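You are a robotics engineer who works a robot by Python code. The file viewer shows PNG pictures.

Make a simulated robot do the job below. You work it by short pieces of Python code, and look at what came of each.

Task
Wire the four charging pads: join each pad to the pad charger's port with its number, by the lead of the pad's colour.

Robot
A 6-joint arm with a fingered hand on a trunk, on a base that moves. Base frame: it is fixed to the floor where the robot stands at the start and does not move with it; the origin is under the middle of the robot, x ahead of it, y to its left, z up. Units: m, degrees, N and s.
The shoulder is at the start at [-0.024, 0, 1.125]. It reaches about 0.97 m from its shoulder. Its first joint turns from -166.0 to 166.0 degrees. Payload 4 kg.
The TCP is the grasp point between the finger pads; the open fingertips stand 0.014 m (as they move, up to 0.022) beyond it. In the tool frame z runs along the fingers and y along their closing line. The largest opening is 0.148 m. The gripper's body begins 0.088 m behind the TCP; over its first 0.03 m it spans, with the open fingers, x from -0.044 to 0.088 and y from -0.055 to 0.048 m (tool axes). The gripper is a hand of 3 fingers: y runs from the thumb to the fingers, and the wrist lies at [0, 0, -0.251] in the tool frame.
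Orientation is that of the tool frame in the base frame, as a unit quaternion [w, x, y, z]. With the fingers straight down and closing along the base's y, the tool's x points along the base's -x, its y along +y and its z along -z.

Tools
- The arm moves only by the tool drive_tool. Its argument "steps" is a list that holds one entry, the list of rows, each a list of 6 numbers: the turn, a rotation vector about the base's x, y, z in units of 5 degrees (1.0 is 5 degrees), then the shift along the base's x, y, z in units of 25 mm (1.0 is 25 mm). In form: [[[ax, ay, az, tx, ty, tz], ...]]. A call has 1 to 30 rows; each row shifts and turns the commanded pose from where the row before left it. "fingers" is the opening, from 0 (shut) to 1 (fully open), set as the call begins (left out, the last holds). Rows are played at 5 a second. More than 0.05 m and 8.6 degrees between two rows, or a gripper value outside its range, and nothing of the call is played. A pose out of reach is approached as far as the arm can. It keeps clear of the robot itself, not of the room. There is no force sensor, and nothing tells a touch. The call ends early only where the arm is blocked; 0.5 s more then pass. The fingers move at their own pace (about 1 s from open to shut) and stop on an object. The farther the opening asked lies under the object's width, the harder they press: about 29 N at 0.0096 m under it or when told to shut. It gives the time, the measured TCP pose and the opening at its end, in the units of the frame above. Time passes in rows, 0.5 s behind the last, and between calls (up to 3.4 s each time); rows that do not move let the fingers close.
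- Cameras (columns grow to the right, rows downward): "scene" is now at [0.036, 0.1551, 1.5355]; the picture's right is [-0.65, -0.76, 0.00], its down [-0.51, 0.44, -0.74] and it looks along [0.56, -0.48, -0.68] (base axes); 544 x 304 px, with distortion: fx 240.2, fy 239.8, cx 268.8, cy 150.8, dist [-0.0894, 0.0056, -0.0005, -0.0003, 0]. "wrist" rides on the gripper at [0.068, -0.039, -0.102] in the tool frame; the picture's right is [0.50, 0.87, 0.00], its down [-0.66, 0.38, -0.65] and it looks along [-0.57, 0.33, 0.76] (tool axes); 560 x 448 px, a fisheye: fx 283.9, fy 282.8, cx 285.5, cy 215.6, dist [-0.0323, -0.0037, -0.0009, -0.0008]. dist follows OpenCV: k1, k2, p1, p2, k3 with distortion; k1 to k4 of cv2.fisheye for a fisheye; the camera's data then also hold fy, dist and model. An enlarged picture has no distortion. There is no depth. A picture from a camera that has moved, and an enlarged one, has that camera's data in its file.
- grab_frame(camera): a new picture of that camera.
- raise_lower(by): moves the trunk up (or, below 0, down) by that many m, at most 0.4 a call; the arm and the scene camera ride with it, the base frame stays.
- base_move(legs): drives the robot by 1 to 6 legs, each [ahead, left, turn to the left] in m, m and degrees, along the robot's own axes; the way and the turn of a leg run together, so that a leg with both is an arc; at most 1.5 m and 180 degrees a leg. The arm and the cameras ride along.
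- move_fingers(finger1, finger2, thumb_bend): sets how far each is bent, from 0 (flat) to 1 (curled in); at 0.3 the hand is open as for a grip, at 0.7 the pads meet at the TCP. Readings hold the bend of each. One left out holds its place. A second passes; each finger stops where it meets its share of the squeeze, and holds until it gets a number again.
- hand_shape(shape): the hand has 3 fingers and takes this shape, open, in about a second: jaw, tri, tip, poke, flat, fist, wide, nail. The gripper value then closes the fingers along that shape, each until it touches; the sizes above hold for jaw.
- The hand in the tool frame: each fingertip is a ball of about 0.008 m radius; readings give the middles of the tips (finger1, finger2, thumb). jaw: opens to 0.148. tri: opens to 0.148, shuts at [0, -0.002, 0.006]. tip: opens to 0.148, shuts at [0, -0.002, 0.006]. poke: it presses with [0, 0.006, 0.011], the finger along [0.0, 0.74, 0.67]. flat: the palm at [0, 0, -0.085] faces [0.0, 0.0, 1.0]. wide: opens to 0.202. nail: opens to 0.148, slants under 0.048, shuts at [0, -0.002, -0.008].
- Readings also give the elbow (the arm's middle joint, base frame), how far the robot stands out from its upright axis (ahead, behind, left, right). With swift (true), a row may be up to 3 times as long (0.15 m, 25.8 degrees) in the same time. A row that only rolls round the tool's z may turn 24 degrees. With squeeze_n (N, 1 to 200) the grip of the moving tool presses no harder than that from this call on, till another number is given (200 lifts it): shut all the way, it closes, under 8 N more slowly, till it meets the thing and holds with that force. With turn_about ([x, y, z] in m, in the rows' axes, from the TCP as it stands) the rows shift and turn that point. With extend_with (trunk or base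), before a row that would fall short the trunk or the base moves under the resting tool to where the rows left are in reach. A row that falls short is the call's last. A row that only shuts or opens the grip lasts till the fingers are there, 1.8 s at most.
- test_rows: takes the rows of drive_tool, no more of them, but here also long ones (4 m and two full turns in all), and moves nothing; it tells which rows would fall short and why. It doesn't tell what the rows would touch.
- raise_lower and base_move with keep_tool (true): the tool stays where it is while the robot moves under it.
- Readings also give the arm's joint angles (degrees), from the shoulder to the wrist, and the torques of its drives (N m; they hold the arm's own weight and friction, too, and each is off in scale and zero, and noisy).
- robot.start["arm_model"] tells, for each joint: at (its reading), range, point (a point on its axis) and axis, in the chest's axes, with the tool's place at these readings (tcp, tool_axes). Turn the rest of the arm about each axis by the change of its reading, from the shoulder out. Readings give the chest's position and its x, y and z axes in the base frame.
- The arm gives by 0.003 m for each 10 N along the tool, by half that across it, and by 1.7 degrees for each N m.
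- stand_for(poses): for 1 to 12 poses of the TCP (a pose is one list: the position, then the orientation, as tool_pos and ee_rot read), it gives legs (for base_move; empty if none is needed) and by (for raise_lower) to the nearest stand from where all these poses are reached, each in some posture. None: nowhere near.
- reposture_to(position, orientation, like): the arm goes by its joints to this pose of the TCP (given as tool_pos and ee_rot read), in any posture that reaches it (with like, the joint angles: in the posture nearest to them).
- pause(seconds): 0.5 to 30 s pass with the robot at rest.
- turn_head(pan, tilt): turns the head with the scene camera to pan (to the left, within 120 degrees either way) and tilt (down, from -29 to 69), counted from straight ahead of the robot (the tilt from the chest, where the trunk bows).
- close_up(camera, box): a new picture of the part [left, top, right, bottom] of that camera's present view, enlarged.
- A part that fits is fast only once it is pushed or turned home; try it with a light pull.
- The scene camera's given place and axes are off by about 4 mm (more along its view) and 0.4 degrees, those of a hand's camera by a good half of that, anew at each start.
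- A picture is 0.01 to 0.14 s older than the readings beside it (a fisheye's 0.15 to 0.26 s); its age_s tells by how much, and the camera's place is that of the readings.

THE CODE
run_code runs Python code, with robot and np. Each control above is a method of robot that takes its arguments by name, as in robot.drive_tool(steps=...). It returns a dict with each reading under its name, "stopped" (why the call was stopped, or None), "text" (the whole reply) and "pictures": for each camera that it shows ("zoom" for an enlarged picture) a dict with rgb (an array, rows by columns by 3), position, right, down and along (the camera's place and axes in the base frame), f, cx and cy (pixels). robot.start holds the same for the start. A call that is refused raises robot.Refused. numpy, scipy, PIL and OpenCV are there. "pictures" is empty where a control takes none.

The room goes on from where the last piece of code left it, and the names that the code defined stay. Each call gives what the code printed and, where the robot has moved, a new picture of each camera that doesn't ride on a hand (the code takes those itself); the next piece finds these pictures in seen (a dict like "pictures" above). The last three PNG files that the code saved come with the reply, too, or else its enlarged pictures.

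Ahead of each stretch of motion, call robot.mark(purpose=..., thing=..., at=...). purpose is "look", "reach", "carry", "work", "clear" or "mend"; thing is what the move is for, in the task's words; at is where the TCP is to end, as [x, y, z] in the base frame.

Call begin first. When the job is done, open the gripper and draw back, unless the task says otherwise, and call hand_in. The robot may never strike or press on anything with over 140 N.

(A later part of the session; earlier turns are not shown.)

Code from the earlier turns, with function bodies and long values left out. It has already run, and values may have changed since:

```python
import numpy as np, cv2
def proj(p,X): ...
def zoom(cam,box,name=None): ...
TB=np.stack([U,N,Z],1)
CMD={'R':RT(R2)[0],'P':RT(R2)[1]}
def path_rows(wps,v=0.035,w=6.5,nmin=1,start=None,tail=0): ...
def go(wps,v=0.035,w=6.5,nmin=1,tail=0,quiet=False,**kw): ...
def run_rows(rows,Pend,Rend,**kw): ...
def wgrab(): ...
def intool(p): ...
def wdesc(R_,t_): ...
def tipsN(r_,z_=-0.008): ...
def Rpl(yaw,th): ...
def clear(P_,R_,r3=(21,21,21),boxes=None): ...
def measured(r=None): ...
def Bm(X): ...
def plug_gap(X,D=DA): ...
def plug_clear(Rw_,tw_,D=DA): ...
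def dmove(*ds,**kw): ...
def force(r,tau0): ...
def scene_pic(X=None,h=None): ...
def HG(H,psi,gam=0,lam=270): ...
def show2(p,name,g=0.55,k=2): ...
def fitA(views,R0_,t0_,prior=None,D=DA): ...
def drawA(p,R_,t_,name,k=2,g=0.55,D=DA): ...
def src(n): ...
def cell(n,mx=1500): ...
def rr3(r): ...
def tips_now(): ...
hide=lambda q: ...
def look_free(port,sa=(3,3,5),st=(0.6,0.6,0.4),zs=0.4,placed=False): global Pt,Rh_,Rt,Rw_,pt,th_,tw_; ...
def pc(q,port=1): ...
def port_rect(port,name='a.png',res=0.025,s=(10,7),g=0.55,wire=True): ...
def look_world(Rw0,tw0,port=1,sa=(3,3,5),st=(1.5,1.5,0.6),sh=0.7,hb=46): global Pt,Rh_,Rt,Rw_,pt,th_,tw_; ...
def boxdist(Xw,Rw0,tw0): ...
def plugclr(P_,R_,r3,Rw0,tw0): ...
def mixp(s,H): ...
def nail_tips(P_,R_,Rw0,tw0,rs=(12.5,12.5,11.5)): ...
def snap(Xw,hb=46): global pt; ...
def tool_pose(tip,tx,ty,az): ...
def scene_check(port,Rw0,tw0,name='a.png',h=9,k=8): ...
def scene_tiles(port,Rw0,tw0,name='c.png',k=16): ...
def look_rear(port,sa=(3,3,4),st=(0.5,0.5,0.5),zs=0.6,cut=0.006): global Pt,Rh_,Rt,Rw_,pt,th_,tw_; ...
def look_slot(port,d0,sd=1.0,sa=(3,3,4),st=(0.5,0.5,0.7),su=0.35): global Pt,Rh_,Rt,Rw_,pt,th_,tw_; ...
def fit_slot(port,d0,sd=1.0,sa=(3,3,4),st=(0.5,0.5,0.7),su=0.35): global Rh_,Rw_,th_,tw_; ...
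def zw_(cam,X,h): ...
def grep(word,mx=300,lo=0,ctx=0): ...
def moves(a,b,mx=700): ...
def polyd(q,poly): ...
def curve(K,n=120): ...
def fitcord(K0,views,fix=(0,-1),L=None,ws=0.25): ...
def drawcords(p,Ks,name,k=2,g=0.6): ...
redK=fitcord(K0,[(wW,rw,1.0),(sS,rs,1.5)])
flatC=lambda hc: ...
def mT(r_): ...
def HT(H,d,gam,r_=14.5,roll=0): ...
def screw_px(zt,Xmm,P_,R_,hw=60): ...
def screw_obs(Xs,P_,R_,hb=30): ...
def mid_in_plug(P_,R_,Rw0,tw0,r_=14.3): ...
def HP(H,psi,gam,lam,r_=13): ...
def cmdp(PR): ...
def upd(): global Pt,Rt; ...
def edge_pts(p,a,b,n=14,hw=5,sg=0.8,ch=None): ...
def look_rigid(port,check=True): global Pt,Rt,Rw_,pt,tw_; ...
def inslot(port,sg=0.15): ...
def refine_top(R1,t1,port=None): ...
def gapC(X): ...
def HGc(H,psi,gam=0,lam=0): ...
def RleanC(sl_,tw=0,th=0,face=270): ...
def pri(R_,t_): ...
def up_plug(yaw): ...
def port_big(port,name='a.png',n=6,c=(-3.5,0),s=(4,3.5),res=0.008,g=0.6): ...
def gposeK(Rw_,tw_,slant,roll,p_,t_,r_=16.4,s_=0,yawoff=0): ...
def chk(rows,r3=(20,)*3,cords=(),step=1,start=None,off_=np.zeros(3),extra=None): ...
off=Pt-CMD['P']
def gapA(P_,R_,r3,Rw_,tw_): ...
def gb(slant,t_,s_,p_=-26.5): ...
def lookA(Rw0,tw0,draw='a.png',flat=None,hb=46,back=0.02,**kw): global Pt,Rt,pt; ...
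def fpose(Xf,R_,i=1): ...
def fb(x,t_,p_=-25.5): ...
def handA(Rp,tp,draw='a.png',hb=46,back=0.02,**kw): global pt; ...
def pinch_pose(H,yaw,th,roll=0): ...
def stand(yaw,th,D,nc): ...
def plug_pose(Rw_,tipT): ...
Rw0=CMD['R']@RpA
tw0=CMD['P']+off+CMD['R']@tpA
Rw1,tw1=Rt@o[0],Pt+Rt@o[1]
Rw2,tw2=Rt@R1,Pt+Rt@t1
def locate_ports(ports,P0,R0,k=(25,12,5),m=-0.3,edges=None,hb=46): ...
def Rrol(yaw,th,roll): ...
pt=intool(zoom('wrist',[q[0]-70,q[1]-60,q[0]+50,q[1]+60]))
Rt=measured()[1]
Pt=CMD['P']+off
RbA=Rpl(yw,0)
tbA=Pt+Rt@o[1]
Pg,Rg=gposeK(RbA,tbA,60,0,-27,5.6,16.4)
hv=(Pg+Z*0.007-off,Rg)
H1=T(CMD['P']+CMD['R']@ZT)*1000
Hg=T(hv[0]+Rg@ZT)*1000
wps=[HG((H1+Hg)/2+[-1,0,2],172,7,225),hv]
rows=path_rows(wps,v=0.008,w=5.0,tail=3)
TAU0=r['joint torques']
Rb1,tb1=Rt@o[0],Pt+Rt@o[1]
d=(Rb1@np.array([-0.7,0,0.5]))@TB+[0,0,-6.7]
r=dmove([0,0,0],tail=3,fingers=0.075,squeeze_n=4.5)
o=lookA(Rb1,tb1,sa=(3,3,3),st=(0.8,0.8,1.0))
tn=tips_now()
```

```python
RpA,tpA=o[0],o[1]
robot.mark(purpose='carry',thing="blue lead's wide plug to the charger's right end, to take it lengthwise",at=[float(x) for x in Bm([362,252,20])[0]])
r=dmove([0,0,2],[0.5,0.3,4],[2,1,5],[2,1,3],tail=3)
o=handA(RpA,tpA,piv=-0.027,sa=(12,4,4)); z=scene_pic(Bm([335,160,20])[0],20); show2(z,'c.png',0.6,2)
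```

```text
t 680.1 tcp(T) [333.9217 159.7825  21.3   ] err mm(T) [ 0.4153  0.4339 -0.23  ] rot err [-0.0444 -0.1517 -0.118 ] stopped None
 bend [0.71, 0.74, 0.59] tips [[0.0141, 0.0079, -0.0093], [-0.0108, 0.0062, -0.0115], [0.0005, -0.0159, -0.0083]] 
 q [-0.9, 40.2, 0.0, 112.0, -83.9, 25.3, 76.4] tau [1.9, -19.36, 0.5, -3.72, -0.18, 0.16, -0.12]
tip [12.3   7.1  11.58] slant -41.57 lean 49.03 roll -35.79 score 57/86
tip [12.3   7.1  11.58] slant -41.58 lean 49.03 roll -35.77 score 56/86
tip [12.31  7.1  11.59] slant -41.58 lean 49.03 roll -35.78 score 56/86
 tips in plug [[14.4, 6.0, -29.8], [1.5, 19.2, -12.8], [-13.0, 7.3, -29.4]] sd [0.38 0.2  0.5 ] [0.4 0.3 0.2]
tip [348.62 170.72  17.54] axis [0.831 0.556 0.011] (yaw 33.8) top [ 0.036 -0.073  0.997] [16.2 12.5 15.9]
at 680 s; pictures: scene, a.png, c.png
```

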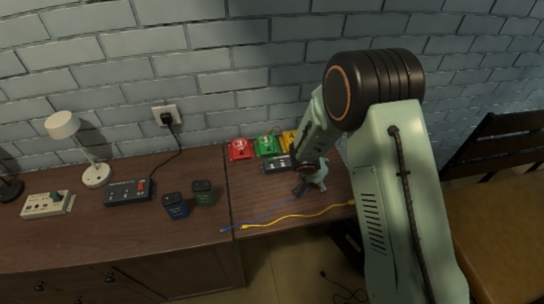

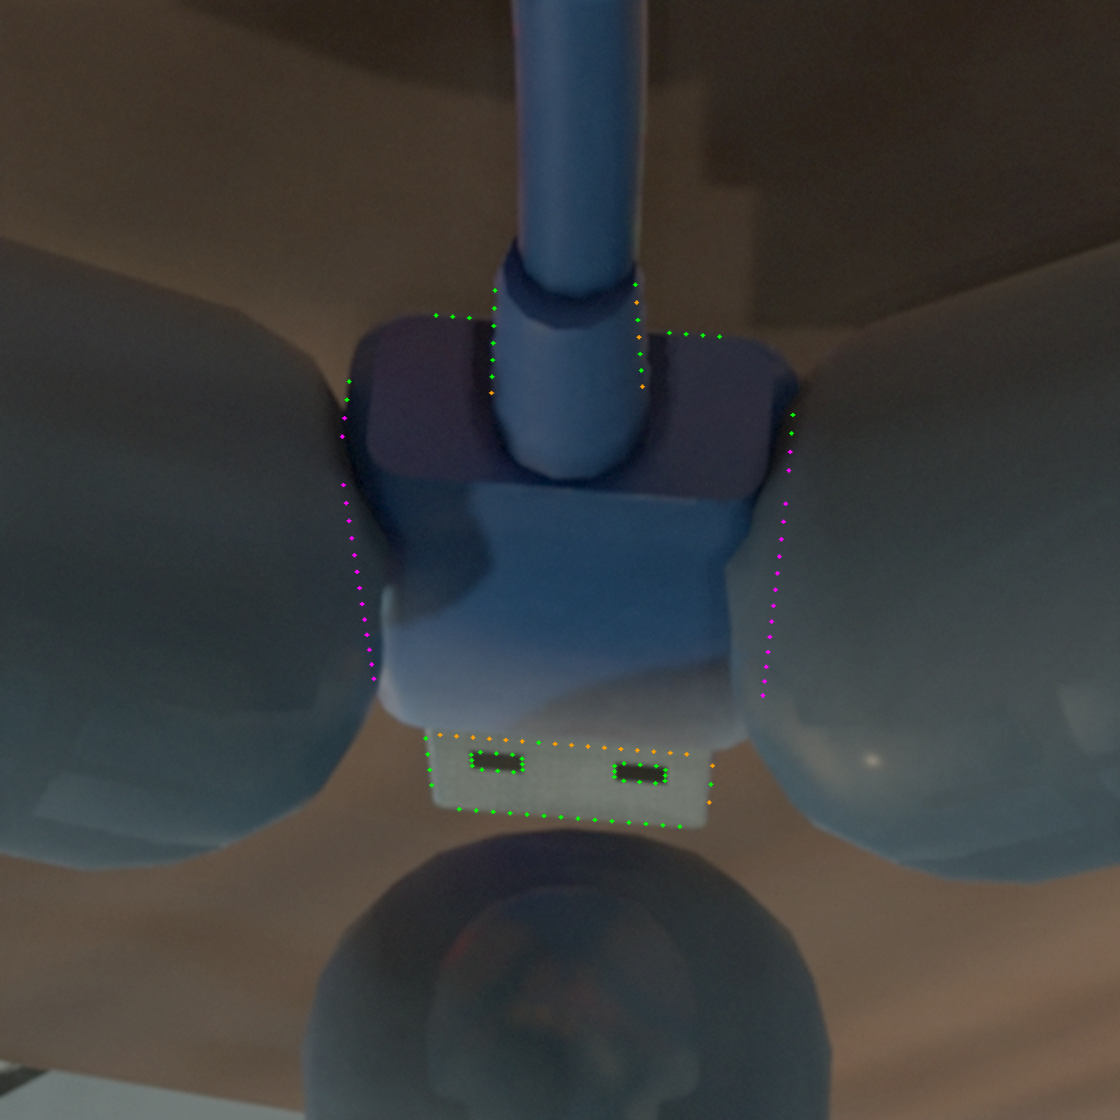

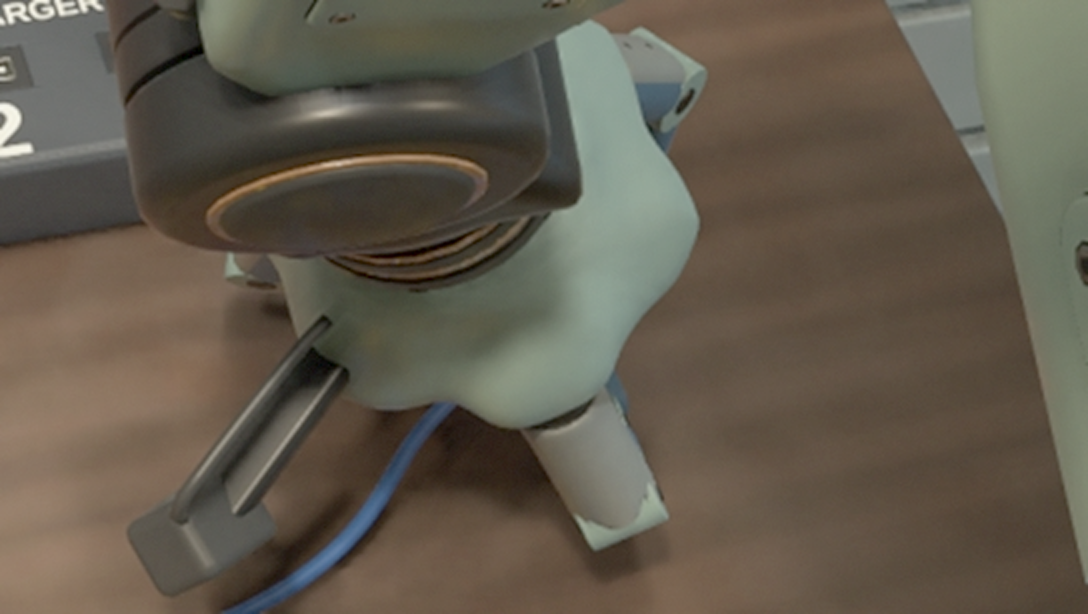

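```python
RpA,tpA=o[0],o[1]
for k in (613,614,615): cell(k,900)
XP=np.array([0,6.5,-28.5])/1000
wps=[pinch_pose([352,168,36],33,8),pinch_pose([372,205,60],31,22),pinch_pose([365,241,78],28,30),pinch_pose([359,253,66],26,32),plug_pose(Rpl(26,28),[377,271,24])]
rows=path_rows(wps,v=0.010,w=4,tail=3); chk(rows,(16.3,12.5,16.3),[redK],off_=off,step=2,extra=lambda P_,R_:plug_clear(R_@RpA,P_+R_@tpA))
```

```text
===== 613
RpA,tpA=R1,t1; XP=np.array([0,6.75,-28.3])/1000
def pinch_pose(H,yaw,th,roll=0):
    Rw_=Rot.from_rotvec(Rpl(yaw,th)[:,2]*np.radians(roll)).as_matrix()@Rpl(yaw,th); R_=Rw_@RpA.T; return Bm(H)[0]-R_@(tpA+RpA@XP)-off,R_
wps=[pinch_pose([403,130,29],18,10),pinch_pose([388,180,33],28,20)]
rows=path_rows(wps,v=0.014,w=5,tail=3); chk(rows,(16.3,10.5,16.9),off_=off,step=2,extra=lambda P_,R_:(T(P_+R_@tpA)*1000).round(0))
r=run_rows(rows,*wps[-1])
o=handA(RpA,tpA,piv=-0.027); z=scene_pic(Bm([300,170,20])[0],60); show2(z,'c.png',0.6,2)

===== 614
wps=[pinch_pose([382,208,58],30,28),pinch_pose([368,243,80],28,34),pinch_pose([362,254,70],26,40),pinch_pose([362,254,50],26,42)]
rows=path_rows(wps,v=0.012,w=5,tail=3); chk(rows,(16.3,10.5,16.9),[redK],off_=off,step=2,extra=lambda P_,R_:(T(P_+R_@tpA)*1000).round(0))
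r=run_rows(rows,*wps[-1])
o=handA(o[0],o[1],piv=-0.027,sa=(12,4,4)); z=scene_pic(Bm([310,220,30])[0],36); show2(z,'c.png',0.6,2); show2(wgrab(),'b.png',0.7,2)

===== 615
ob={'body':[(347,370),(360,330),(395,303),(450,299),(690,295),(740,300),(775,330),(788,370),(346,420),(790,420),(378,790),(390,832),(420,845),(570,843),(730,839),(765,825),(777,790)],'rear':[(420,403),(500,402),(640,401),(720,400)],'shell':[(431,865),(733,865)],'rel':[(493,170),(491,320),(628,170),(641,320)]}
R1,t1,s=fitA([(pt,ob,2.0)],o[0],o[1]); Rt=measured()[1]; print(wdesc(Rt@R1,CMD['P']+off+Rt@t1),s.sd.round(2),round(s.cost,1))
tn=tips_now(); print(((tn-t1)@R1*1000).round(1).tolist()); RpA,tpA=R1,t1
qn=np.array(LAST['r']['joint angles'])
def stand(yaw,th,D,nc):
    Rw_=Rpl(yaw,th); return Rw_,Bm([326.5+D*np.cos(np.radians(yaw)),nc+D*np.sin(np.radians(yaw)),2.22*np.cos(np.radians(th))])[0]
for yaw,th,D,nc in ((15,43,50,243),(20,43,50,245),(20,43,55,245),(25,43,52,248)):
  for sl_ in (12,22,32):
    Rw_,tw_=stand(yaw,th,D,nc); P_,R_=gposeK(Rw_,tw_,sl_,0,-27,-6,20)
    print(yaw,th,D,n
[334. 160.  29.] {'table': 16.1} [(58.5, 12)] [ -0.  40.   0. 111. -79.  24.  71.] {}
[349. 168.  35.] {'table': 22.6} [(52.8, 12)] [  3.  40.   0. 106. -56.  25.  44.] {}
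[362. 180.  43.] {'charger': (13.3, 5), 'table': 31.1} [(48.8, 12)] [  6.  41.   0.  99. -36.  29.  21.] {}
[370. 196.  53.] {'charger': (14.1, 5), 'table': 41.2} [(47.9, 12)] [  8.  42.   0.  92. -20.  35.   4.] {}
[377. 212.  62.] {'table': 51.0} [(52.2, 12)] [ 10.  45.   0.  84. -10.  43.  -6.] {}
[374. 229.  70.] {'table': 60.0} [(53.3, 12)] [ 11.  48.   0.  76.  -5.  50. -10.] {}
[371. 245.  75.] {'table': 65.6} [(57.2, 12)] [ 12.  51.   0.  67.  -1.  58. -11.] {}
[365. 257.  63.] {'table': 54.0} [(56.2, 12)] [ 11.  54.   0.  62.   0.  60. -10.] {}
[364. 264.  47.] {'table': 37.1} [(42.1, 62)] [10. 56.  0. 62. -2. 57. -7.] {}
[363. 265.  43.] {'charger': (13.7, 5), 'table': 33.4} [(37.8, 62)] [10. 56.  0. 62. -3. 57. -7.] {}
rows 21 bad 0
at 680 s; pictures: none, as the robot has not moved
```

```python
wps=[pinch_pose([352,168,36],33,8),pinch_pose([372,205,60],31,22),pinch_pose([365,241,78],28,30),pinch_pose([358,252,68],26,33),pinch_pose([357,253,48],26,35)]
rows=path_rows(wps,v=0.010,w=4,tail=3)
r=run_rows(rows,*wps[-1])
o=handA(RpA,tpA,piv=-0.028,sa=(14,4,4),n=8000); z=scene_pic(Bm([200,150,30])[0],90); show2(z,'c.png',0.6,2); show2(wgrab(),'b.png',0.7,2)
```

```text
t 684.2 tcp(T) [363.2878 254.9256  40.2   ] err mm(T) [ 0.5231  0.1226 -0.0934] rot err [ 0.0617 -0.0954 -0.0856] stopped None
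 bend [0.71, 0.74, 0.59] tips [[0.0144, 0.0078, -0.0077], [-0.0108, 0.0062, -0.0115], [0.0005, -0.0159, -0.0083]] 
 q [12.2, 57.8, 0.0, 58.3, 3.8, 63.2, -12.6] tau [2.43, -25.82, 0.65, -5.88, -0.09, -0.1, -0.16]
tip [15.9   7.73 14.53] slant -46.42 lean 54.26 roll -32.30 score 55/93
tip [15.87  7.71 14.5 ] slant -46.39 lean 54.25 roll -32.30 score 55/93
tip [15.93  7.75 14.57] slant -46.43 lean 54.27 roll -32.30 score 55/93
 tips in plug [[14.7, 8.7, -32.4], [1.0, 21.7, -15.3], [-12.6, 11.4, -33.6]] sd [0.41 0.24 0.53] [0.4 0.3 0.2]
tip [376.88 264.    22.97] axis [ 0.76   0.422 -0.493] (yaw 29.1) top [0.442 0.219 0.87 ] [16.4 12.5 15.9]
at 684 s; pictures: scene, a.png, c.png, b.png
```

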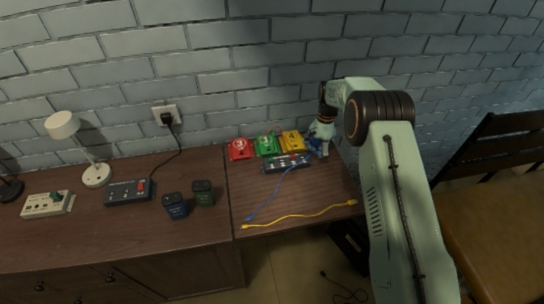

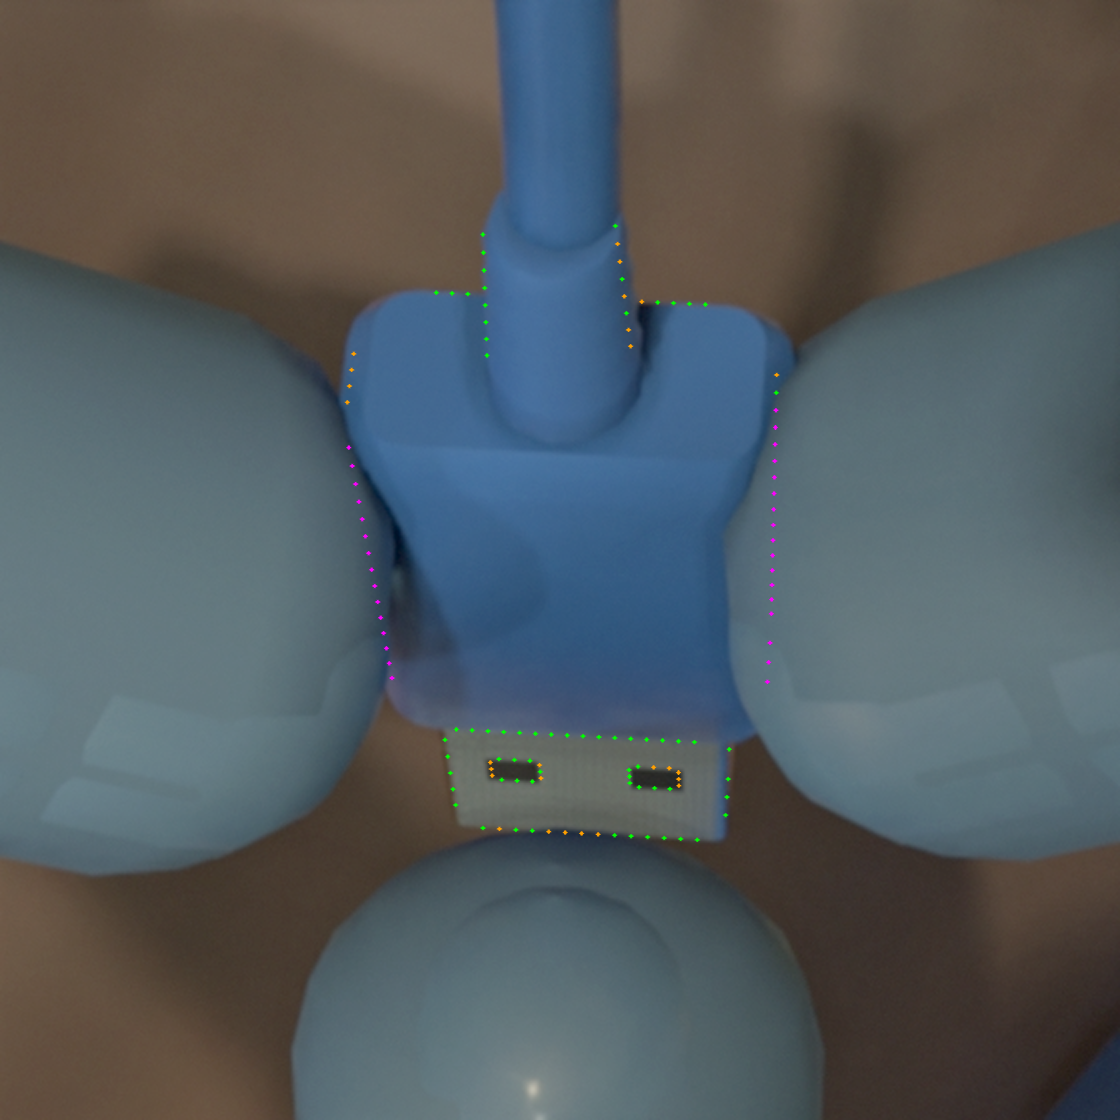

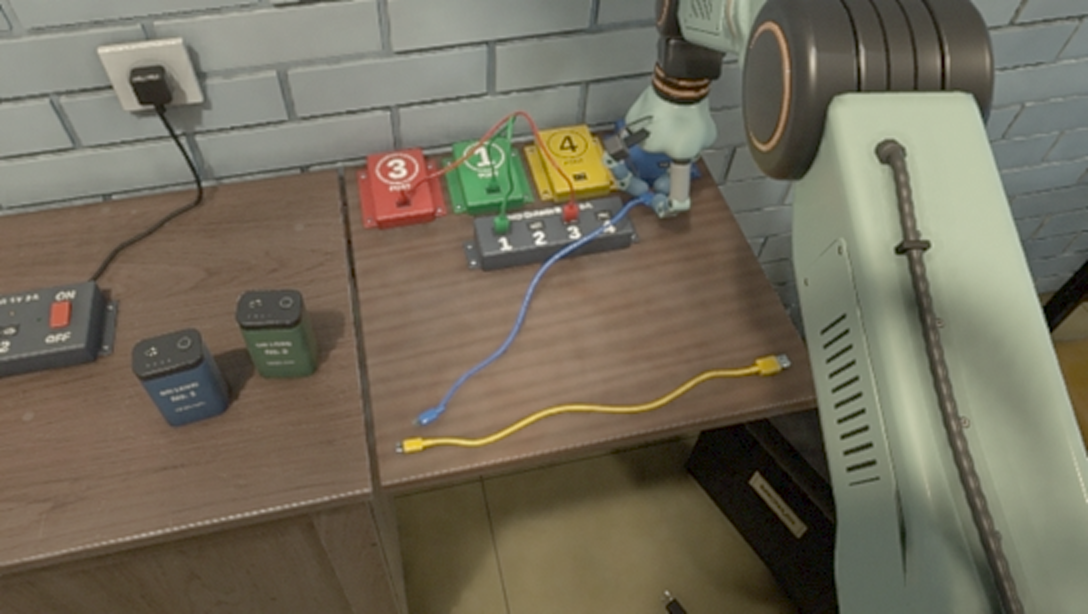

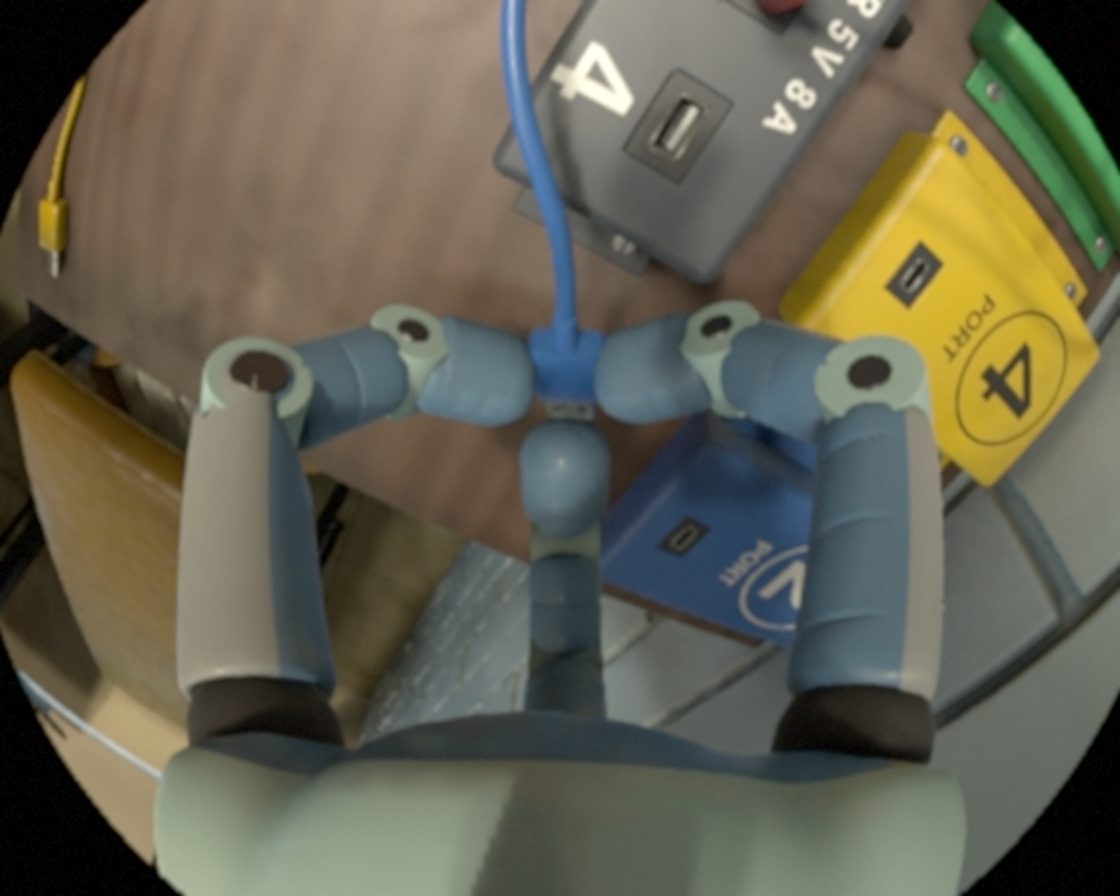

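```python
ob={'body':[(341,385),(348,335),(372,305),(410,291),(470,293),(670,303),(735,307),(778,328),(795,360),(389,690),(398,714),(425,727),(735,742),(755,734)],'rear':[(420,448),(480,451),(660,459),(720,462)],'shell':[(447,750),(457,822),(600,833),(722,840),(728,760)],'rel':[(485,240),(487,350),(622,230),(640,325)]}
R1,t1,s=fitA([(pt,ob,2.0)],RpA,tpA); Rt=measured()[1]; Pt=CMD['P']+off; print(wdesc(Rt@R1,Pt+Rt@t1),s.sd.round(2),round(s.cost,1))
tn=tips_now(); print(((tn-t1)@R1*1000).round(1).tolist()); drawA(pt,R1,t1,'a.png')
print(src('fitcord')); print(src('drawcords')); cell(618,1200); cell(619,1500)
z=scene_pic(Bm([310,225,30])[0],26); show2(z,'c.png',0.6,2)
```

```text
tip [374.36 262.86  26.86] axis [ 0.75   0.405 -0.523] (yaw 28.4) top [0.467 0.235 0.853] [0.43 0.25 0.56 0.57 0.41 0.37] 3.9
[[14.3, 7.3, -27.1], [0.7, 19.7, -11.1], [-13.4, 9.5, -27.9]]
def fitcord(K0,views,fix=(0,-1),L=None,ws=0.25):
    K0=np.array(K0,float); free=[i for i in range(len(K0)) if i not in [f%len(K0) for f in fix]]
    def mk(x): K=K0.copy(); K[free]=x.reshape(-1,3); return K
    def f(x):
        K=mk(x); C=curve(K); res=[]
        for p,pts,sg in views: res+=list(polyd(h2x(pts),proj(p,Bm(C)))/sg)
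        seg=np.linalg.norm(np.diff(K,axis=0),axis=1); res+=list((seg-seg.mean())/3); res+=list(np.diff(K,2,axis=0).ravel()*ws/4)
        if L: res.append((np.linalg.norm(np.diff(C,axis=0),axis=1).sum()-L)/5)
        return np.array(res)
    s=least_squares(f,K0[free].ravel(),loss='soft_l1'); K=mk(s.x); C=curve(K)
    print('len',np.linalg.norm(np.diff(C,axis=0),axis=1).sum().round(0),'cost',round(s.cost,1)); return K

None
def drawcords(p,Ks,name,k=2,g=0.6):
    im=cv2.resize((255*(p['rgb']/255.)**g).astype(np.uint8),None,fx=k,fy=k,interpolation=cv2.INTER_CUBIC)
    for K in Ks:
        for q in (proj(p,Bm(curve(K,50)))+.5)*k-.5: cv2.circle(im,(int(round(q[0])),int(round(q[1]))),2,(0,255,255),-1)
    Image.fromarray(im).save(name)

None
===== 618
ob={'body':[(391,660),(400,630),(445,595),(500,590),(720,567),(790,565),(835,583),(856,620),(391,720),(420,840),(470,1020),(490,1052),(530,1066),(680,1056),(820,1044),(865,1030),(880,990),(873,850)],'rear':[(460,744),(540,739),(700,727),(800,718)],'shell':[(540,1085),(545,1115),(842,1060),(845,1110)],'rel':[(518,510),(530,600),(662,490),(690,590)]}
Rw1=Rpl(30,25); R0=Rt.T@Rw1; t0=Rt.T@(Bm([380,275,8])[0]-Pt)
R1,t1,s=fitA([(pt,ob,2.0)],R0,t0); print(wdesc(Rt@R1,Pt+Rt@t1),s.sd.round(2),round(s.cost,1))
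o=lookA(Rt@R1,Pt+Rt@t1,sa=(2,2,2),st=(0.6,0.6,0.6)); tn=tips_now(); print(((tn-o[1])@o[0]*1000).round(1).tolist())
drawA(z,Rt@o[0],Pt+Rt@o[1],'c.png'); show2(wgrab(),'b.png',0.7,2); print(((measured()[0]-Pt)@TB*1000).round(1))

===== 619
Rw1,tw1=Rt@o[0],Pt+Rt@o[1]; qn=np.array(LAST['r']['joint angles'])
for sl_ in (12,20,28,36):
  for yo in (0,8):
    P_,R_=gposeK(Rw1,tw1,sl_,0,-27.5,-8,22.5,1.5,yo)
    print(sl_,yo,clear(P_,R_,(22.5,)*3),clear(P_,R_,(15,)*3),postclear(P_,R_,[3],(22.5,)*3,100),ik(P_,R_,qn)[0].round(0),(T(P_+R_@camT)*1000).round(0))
at 684 s; pictures: scene, a.png, c.png
```

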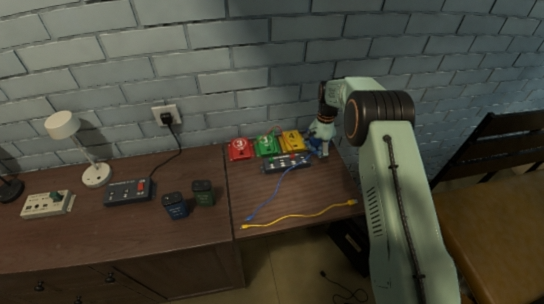

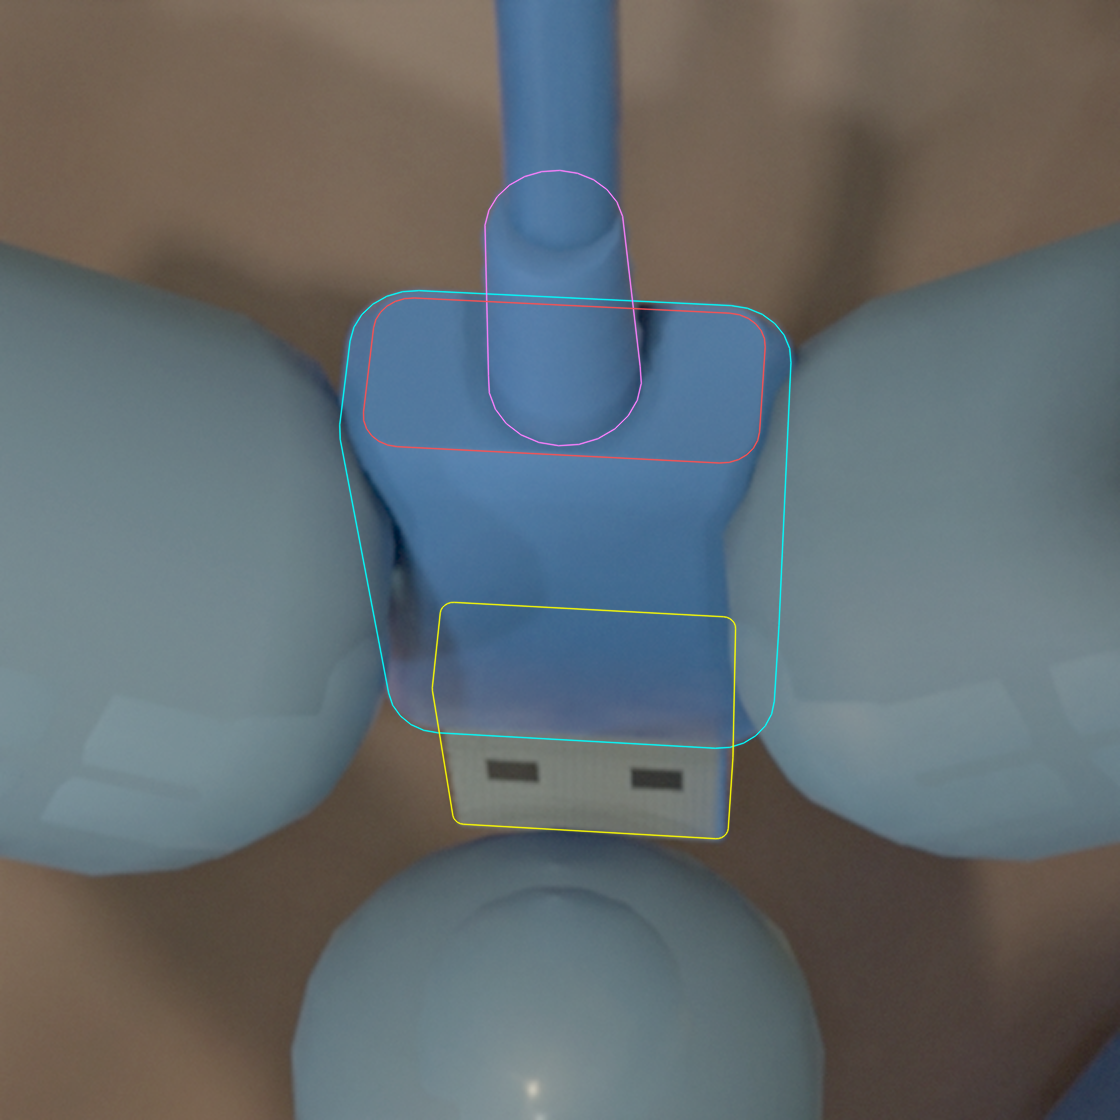

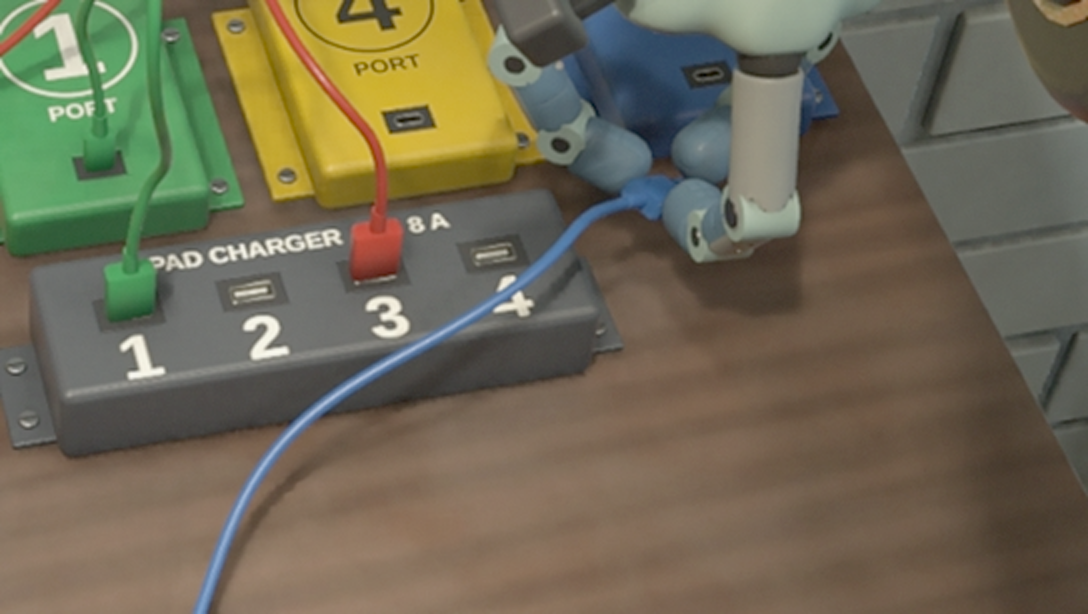

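```python
RpA,tpA=R1,t1
wps=[plug_pose(Rpl(25,30),[375,270,19]),plug_pose(Rpl(23,29),[375,271,5])]
rows=path_rows(wps,v=0.006,w=4,tail=2); chk(rows,(16.3,12.5,16.3),[redK],off_=off,step=2)
print(clear(wps[-1][0]+off,wps[-1][1],(22.5,)*3))
r=run_rows(rows,*wps[-1])
o=handA(RpA,tpA,piv=-0.027,sa=(6,3,3),st=(0.5,0.5,0.5)); z=scene_pic(Bm([330,240,20])[0],24); show2(z,'c.png',0.6,2); show2(wgrab(),'b.png',0.7,2)
```

```text
[363. 259.  46.] {'charger': (13.8, 5), 'table': 35.8} [(52.0, 62)] [ 12.  58.   0.  58.   4.  63. -12.] 
[363. 264.  37.] {'charger': (12.2, 5), 'table': 27.8} [(39.3, 62)] [12. 60.  0. 56.  2. 63. -8.] 
[363. 266.  27.] {'charger': (10.4, 5), 'pad4': (8.4, 5), 'pad2': (14.0, 24), 'table': 17.7} [(29.1, 62)] [11. 60.  0. 56.  2. 62. -6.] 
[363. 266.  25.] {'charger': (10.5, 5), 'pad4': (6.8, 5), 'pad2': (12.9, 24), 'table': 15.5} [(27.1, 62)] [11. 61.  0. 56.  2. 61. -6.] 
rows 8 bad 0
{'charger': (12.1, 2), 'pad4': (2.8, 5), 'pad2': (9.2, 24), 'table': 14.9}
t 685.9 tcp(T) [362.0458 263.4343  18.7   ] err mm(T) [-0.2803 -0.4622  0.8567] rot err [ 0.0842  0.1173 -0.0022] stopped None
 bend [0.71, 0.74, 0.59] tips [[0.0144, 0.0078, -0.0077], [-0.0108, 0.0062, -0.0115], [0.0005, -0.0159, -0.0083]] 
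 q [11.2, 60.5, 0.0, 56.1, 1.6, 61.4, -5.5] tau [1.77, -26.38, 0.76, -5.81, 0.05, -0.09, -0.12]
tip [14.38  6.64 14.01] slant -41.77 lean 52.41 roll -35.71 score 61/88
tip [14.39  6.65 14.02] slant -41.78 lean 52.42 roll -35.69 score 61/88
tip [14.32  6.61 13.93] slant -41.75 lean 52.38 roll -35.71 score 61/88
 tips in plug [[14.5, 7.1, -31.0], [0.9, 21.2, -14.6], [-12.8, 9.9, -32.3]] sd [0.38 0.23 0.52] [0.4 0.3 0.2]
tip [376.05 271.42   1.88] axis [ 0.791  0.347 -0.504] (yaw 23.7) top [0.467 0.19  0.864] [16.4 12.5 15.9]
at 686 s; pictures: scene, a.png, c.png, b.png
```

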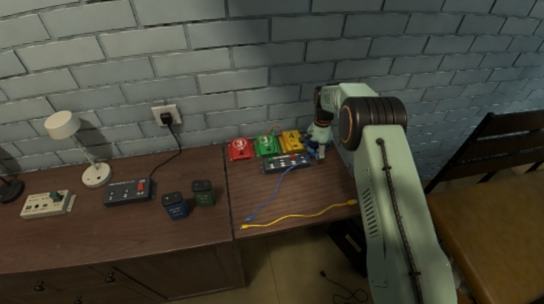

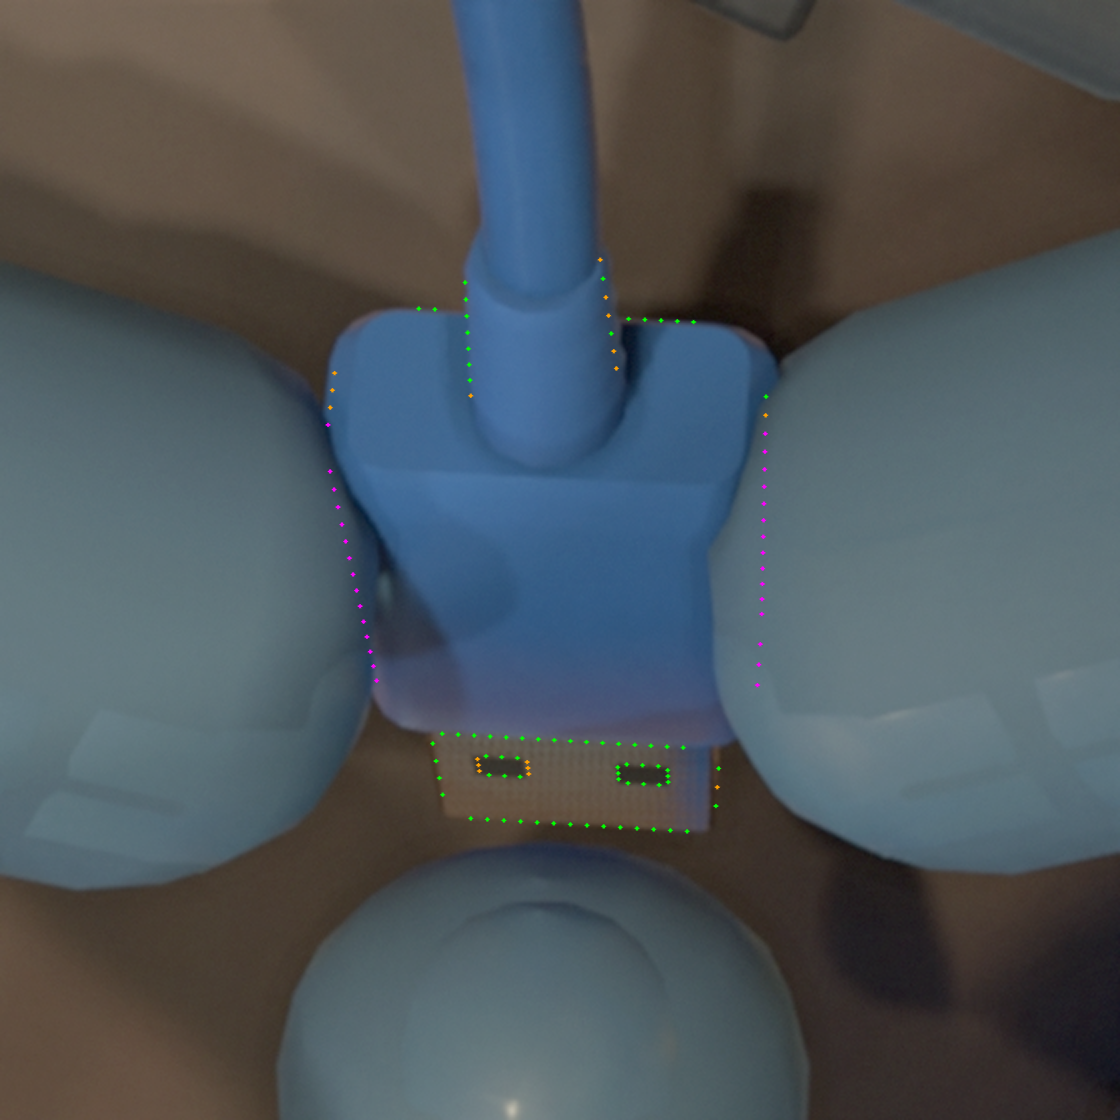

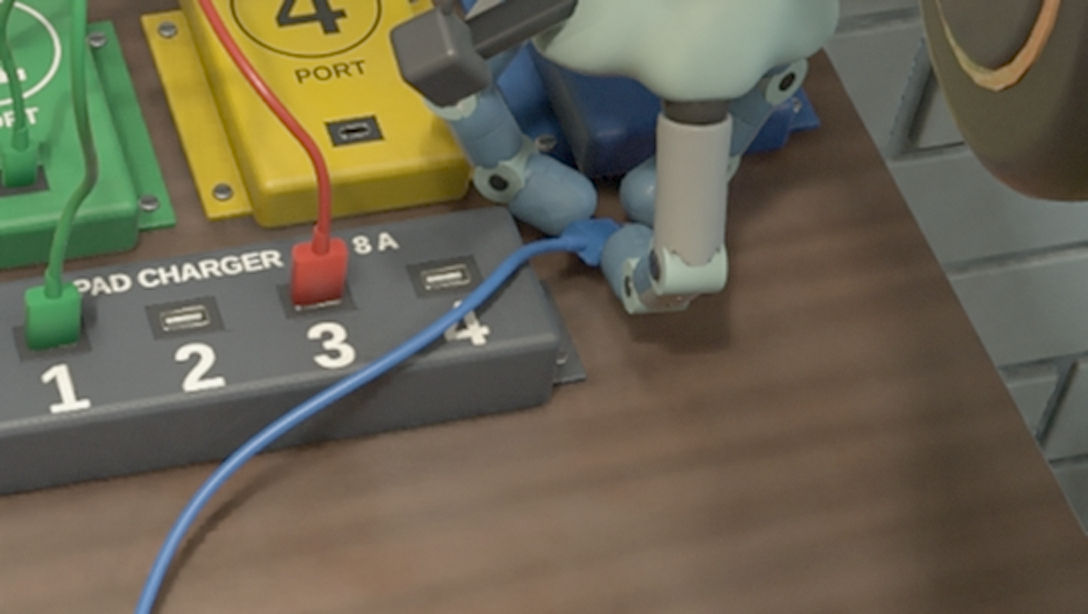

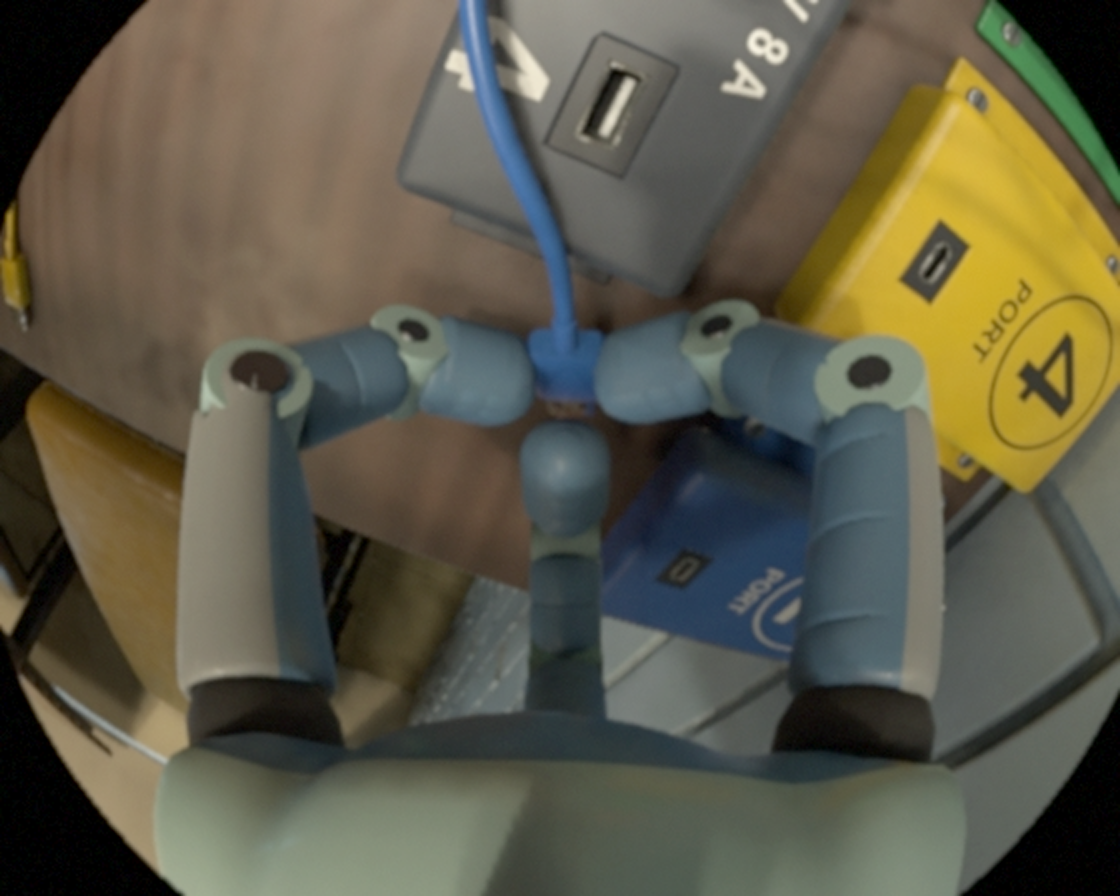

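```python
print(wdesc(Rw0,tw0)); print(wdesc(Rw1,tw1)); print(wdesc(Rw2,tw2))
for nm,(Rw_,tw_) in {'old':(Rw1,tw1),'now':(Rpl(23.7,29),Bm([375,271,4])[0]),'exp':(Rpl(28,21),tw1+TB@np.array([0,0.004,0]))}.items():
  for sl_ in (30,37):
    P_,R_=gposeK(Rw_,tw_,sl_,0,-29,-7,22.5,0,0); print(nm,sl_,clear(P_,R_,(22.5,)*3),clear(P_,R_,(15,)*3))
```

```text
tip [372.59 266.49   0.46] axis [ 0.726  0.348 -0.592] (yaw 25.6) top [0.528 0.269 0.806]
tip [377.42 275.5   14.86] axis [ 0.784  0.505 -0.362] (yaw 32.8) top [0.324 0.165 0.932]
tip [377.29 275.64  15.93] axis [ 0.783  0.521 -0.339] (yaw 33.6) top [0.292 0.173 0.941]
old 30 {'charger': (2.6, 12), 'pad4': (5.7, 5), 'flangeR': (11.5, 0), 'table': 7.0} {'charger': (-0.0, 12), 'pad4': (10.0, 5), 'flangeR': (11.9, 0), 'table': 9.5}
old 37 {'charger': (3.7, 5), 'pad4': (5.9, 5), 'flangeR': (11.5, 0), 'table': 8.6} {'charger': (0.4, 5), 'pad4': (10.0, 5), 'flangeR': (11.7, 0), 'table': 10.8}
now 30 {'charger': (6.4, 62), 'pad4': (1.5, 5), 'flangeR': (2.6, 43), 'table': 3.2} {'charger': (3.5, 5), 'pad4': (6.2, 5), 'flangeR': (4.2, 43), 'table': 5.1}
now 37 {'charger': (6.9, 2), 'pad4': (1.4, 5), 'flangeR': (4.1, 43), 'table': 3.3} {'charger': (3.9, 5), 'pad4': (6.0, 5), 'flangeR': (5.1, 0), 'table': 4.9}
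exp 30 {'charger': (-2.7, 62), 'pad4': (-2.4, 5), 'flangeR': (9.6, 43), 'table': 8.1} {'charger': (-2.7, 62), 'pad4': (2.2, 5), 'flangeR': (11.2, 43), 'table': 10.4}
exp 37 {'charger': (11.2, 62), 'pad4': (-2.4, 5), 'flangeR': (11.0, 43), 'table': 9.8} {'charger': (8.0, 5), 'pad4': (2.2, 5), 'flangeR': (12.5, 43), 'table': 11.8}
at 686 s; pictures: none, as the robot has not moved
```

```python
g0=plug_pose(Rpl(28,26),[375.5,269,8.5]); print(clear(g0[0]+off,g0[1],(22.5,)*3))
r=go([g0],v=0.004,w=3,tail=0)
Rw0,tw0=Rpl(30,22),Bm([376.5,273,13])[0]
g1=gposeK(Rw0,tw0,66,0,-26.5,8,22.5); rows=[[0.]*6]*2+path_rows([(g1[0]-off,g1[1])],v=0.005,w=5,tail=3)
chk(rows,(22.5,)*3,[redK],off_=off,extra=lambda P_,R_:(plug_gap(((P_+tipsN(0.0225)@R_.T)-tw0)@Rw0*1000)-9.3).round(1))
robot.mark(purpose='reach',thing="blue lead's wide plug: take it lengthwise",at=[float(x) for x in gposeK(Rw0,tw0,35,0,-29,-7,22.5)[0]])
r=run_rows(rows,g1[0]-off,g1[1],fingers=0.195,squeeze_n=200)
Rt=measured()[1]; Pt=CMD['P']+off
q=proj(intool(wgrab()),Rt.T@(tw0-Rw0[:,2]*0.02-Pt))[0]; pt=intool(zoom('wrist',[q[0]-46,q[1]-46,q[0]+46,q[1]+46])); show2(pt,'a.png',0.6,2)
z=scene_pic(Bm([330,240,20])[0],24); show2(z,'c.png',0.6,2); show2(wgrab(),'b.png',0.7,2)
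```

```text
{'charger': (5.7, 5), 'pad4': (8.8, 5), 'pad2': (12.4, 24), 'table': 17.4}
t 687.2 tcp(T) [364.6254 262.8636  22.4   ] err mm(T) [1.776  2.3248 1.7984] rot err [ 0.1235 -0.247  -0.2212] stopped None
 bend [0.71, 0.74, 0.59] tips [[0.0144, 0.0078, -0.0077], [-0.0108, 0.0062, -0.0115], [-0.0005, -0.0154, -0.0082]] 
 q [10.2, 58.3, 0.0, 60.5, -1.8, 57.2, -7.3] tau [1.7, -25.01, 0.54, -6.19, -0.05, -0.02, -0.04]
[363. 263.  28.] {'charger': (6.5, 5), 'pad4': (8.9, 5), 'pad2': (12.2, 24), 'table': 18.1} [(30.5, 62)] [10. 58.  0. 62. -2. 56. -8.] [0.9 4.9 4.2]
[365. 265.  29.] {'charger': (8.3, 5), 'pad4': (9.4, 5), 'pad2': (12.0, 24), 'table': 19.6} [(33.1, 62)] [11. 57.  0. 64. -1. 53. -9.] [1.9 7.1 4. ]
[367. 267.  30.] {'charger': (10.2, 5), 'pad4': (10.1, 5), 'pad2': (12.0, 24), 'table': 21.1} [(35.6, 62)] [ 11.  56.   0.  65.  -0.  51. -10.] [3.1 9.6 3.8]
[368. 268.  31.] {'charger': (11.2, 5), 'pad4': (10.5, 5), 'pad2': (12.1, 24), 'table': 21.7} [(36.7, 62)] [ 11.  55.   0.  66.  -0.  50. -11.] [ 3.8 10.7  3.8]
rows 9 bad 0
t 689.7 tcp(T) [369.1249 266.958   24.    ] err mm(T) [1.3935 0.3147 0.1994] rot err [ 0.0244 -0.1616 -0.2469] stopped None
 bend [0.67, 0.68, 0.55] tips [[0.0192, 0.0113, -0.0088], [-0.0191, 0.0114, -0.009], [-0.0001, -0.023, -0.0082]] 
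 q [11.1, 55.5, 0.0, 65.9, -0.2, 49.8, -10.8] tau [1.4, -24.83, 0.33, -6.37, -0.05, -0.25, -0.09]
at 690 s; pictures: scene, a.png, c.png, b.png
```

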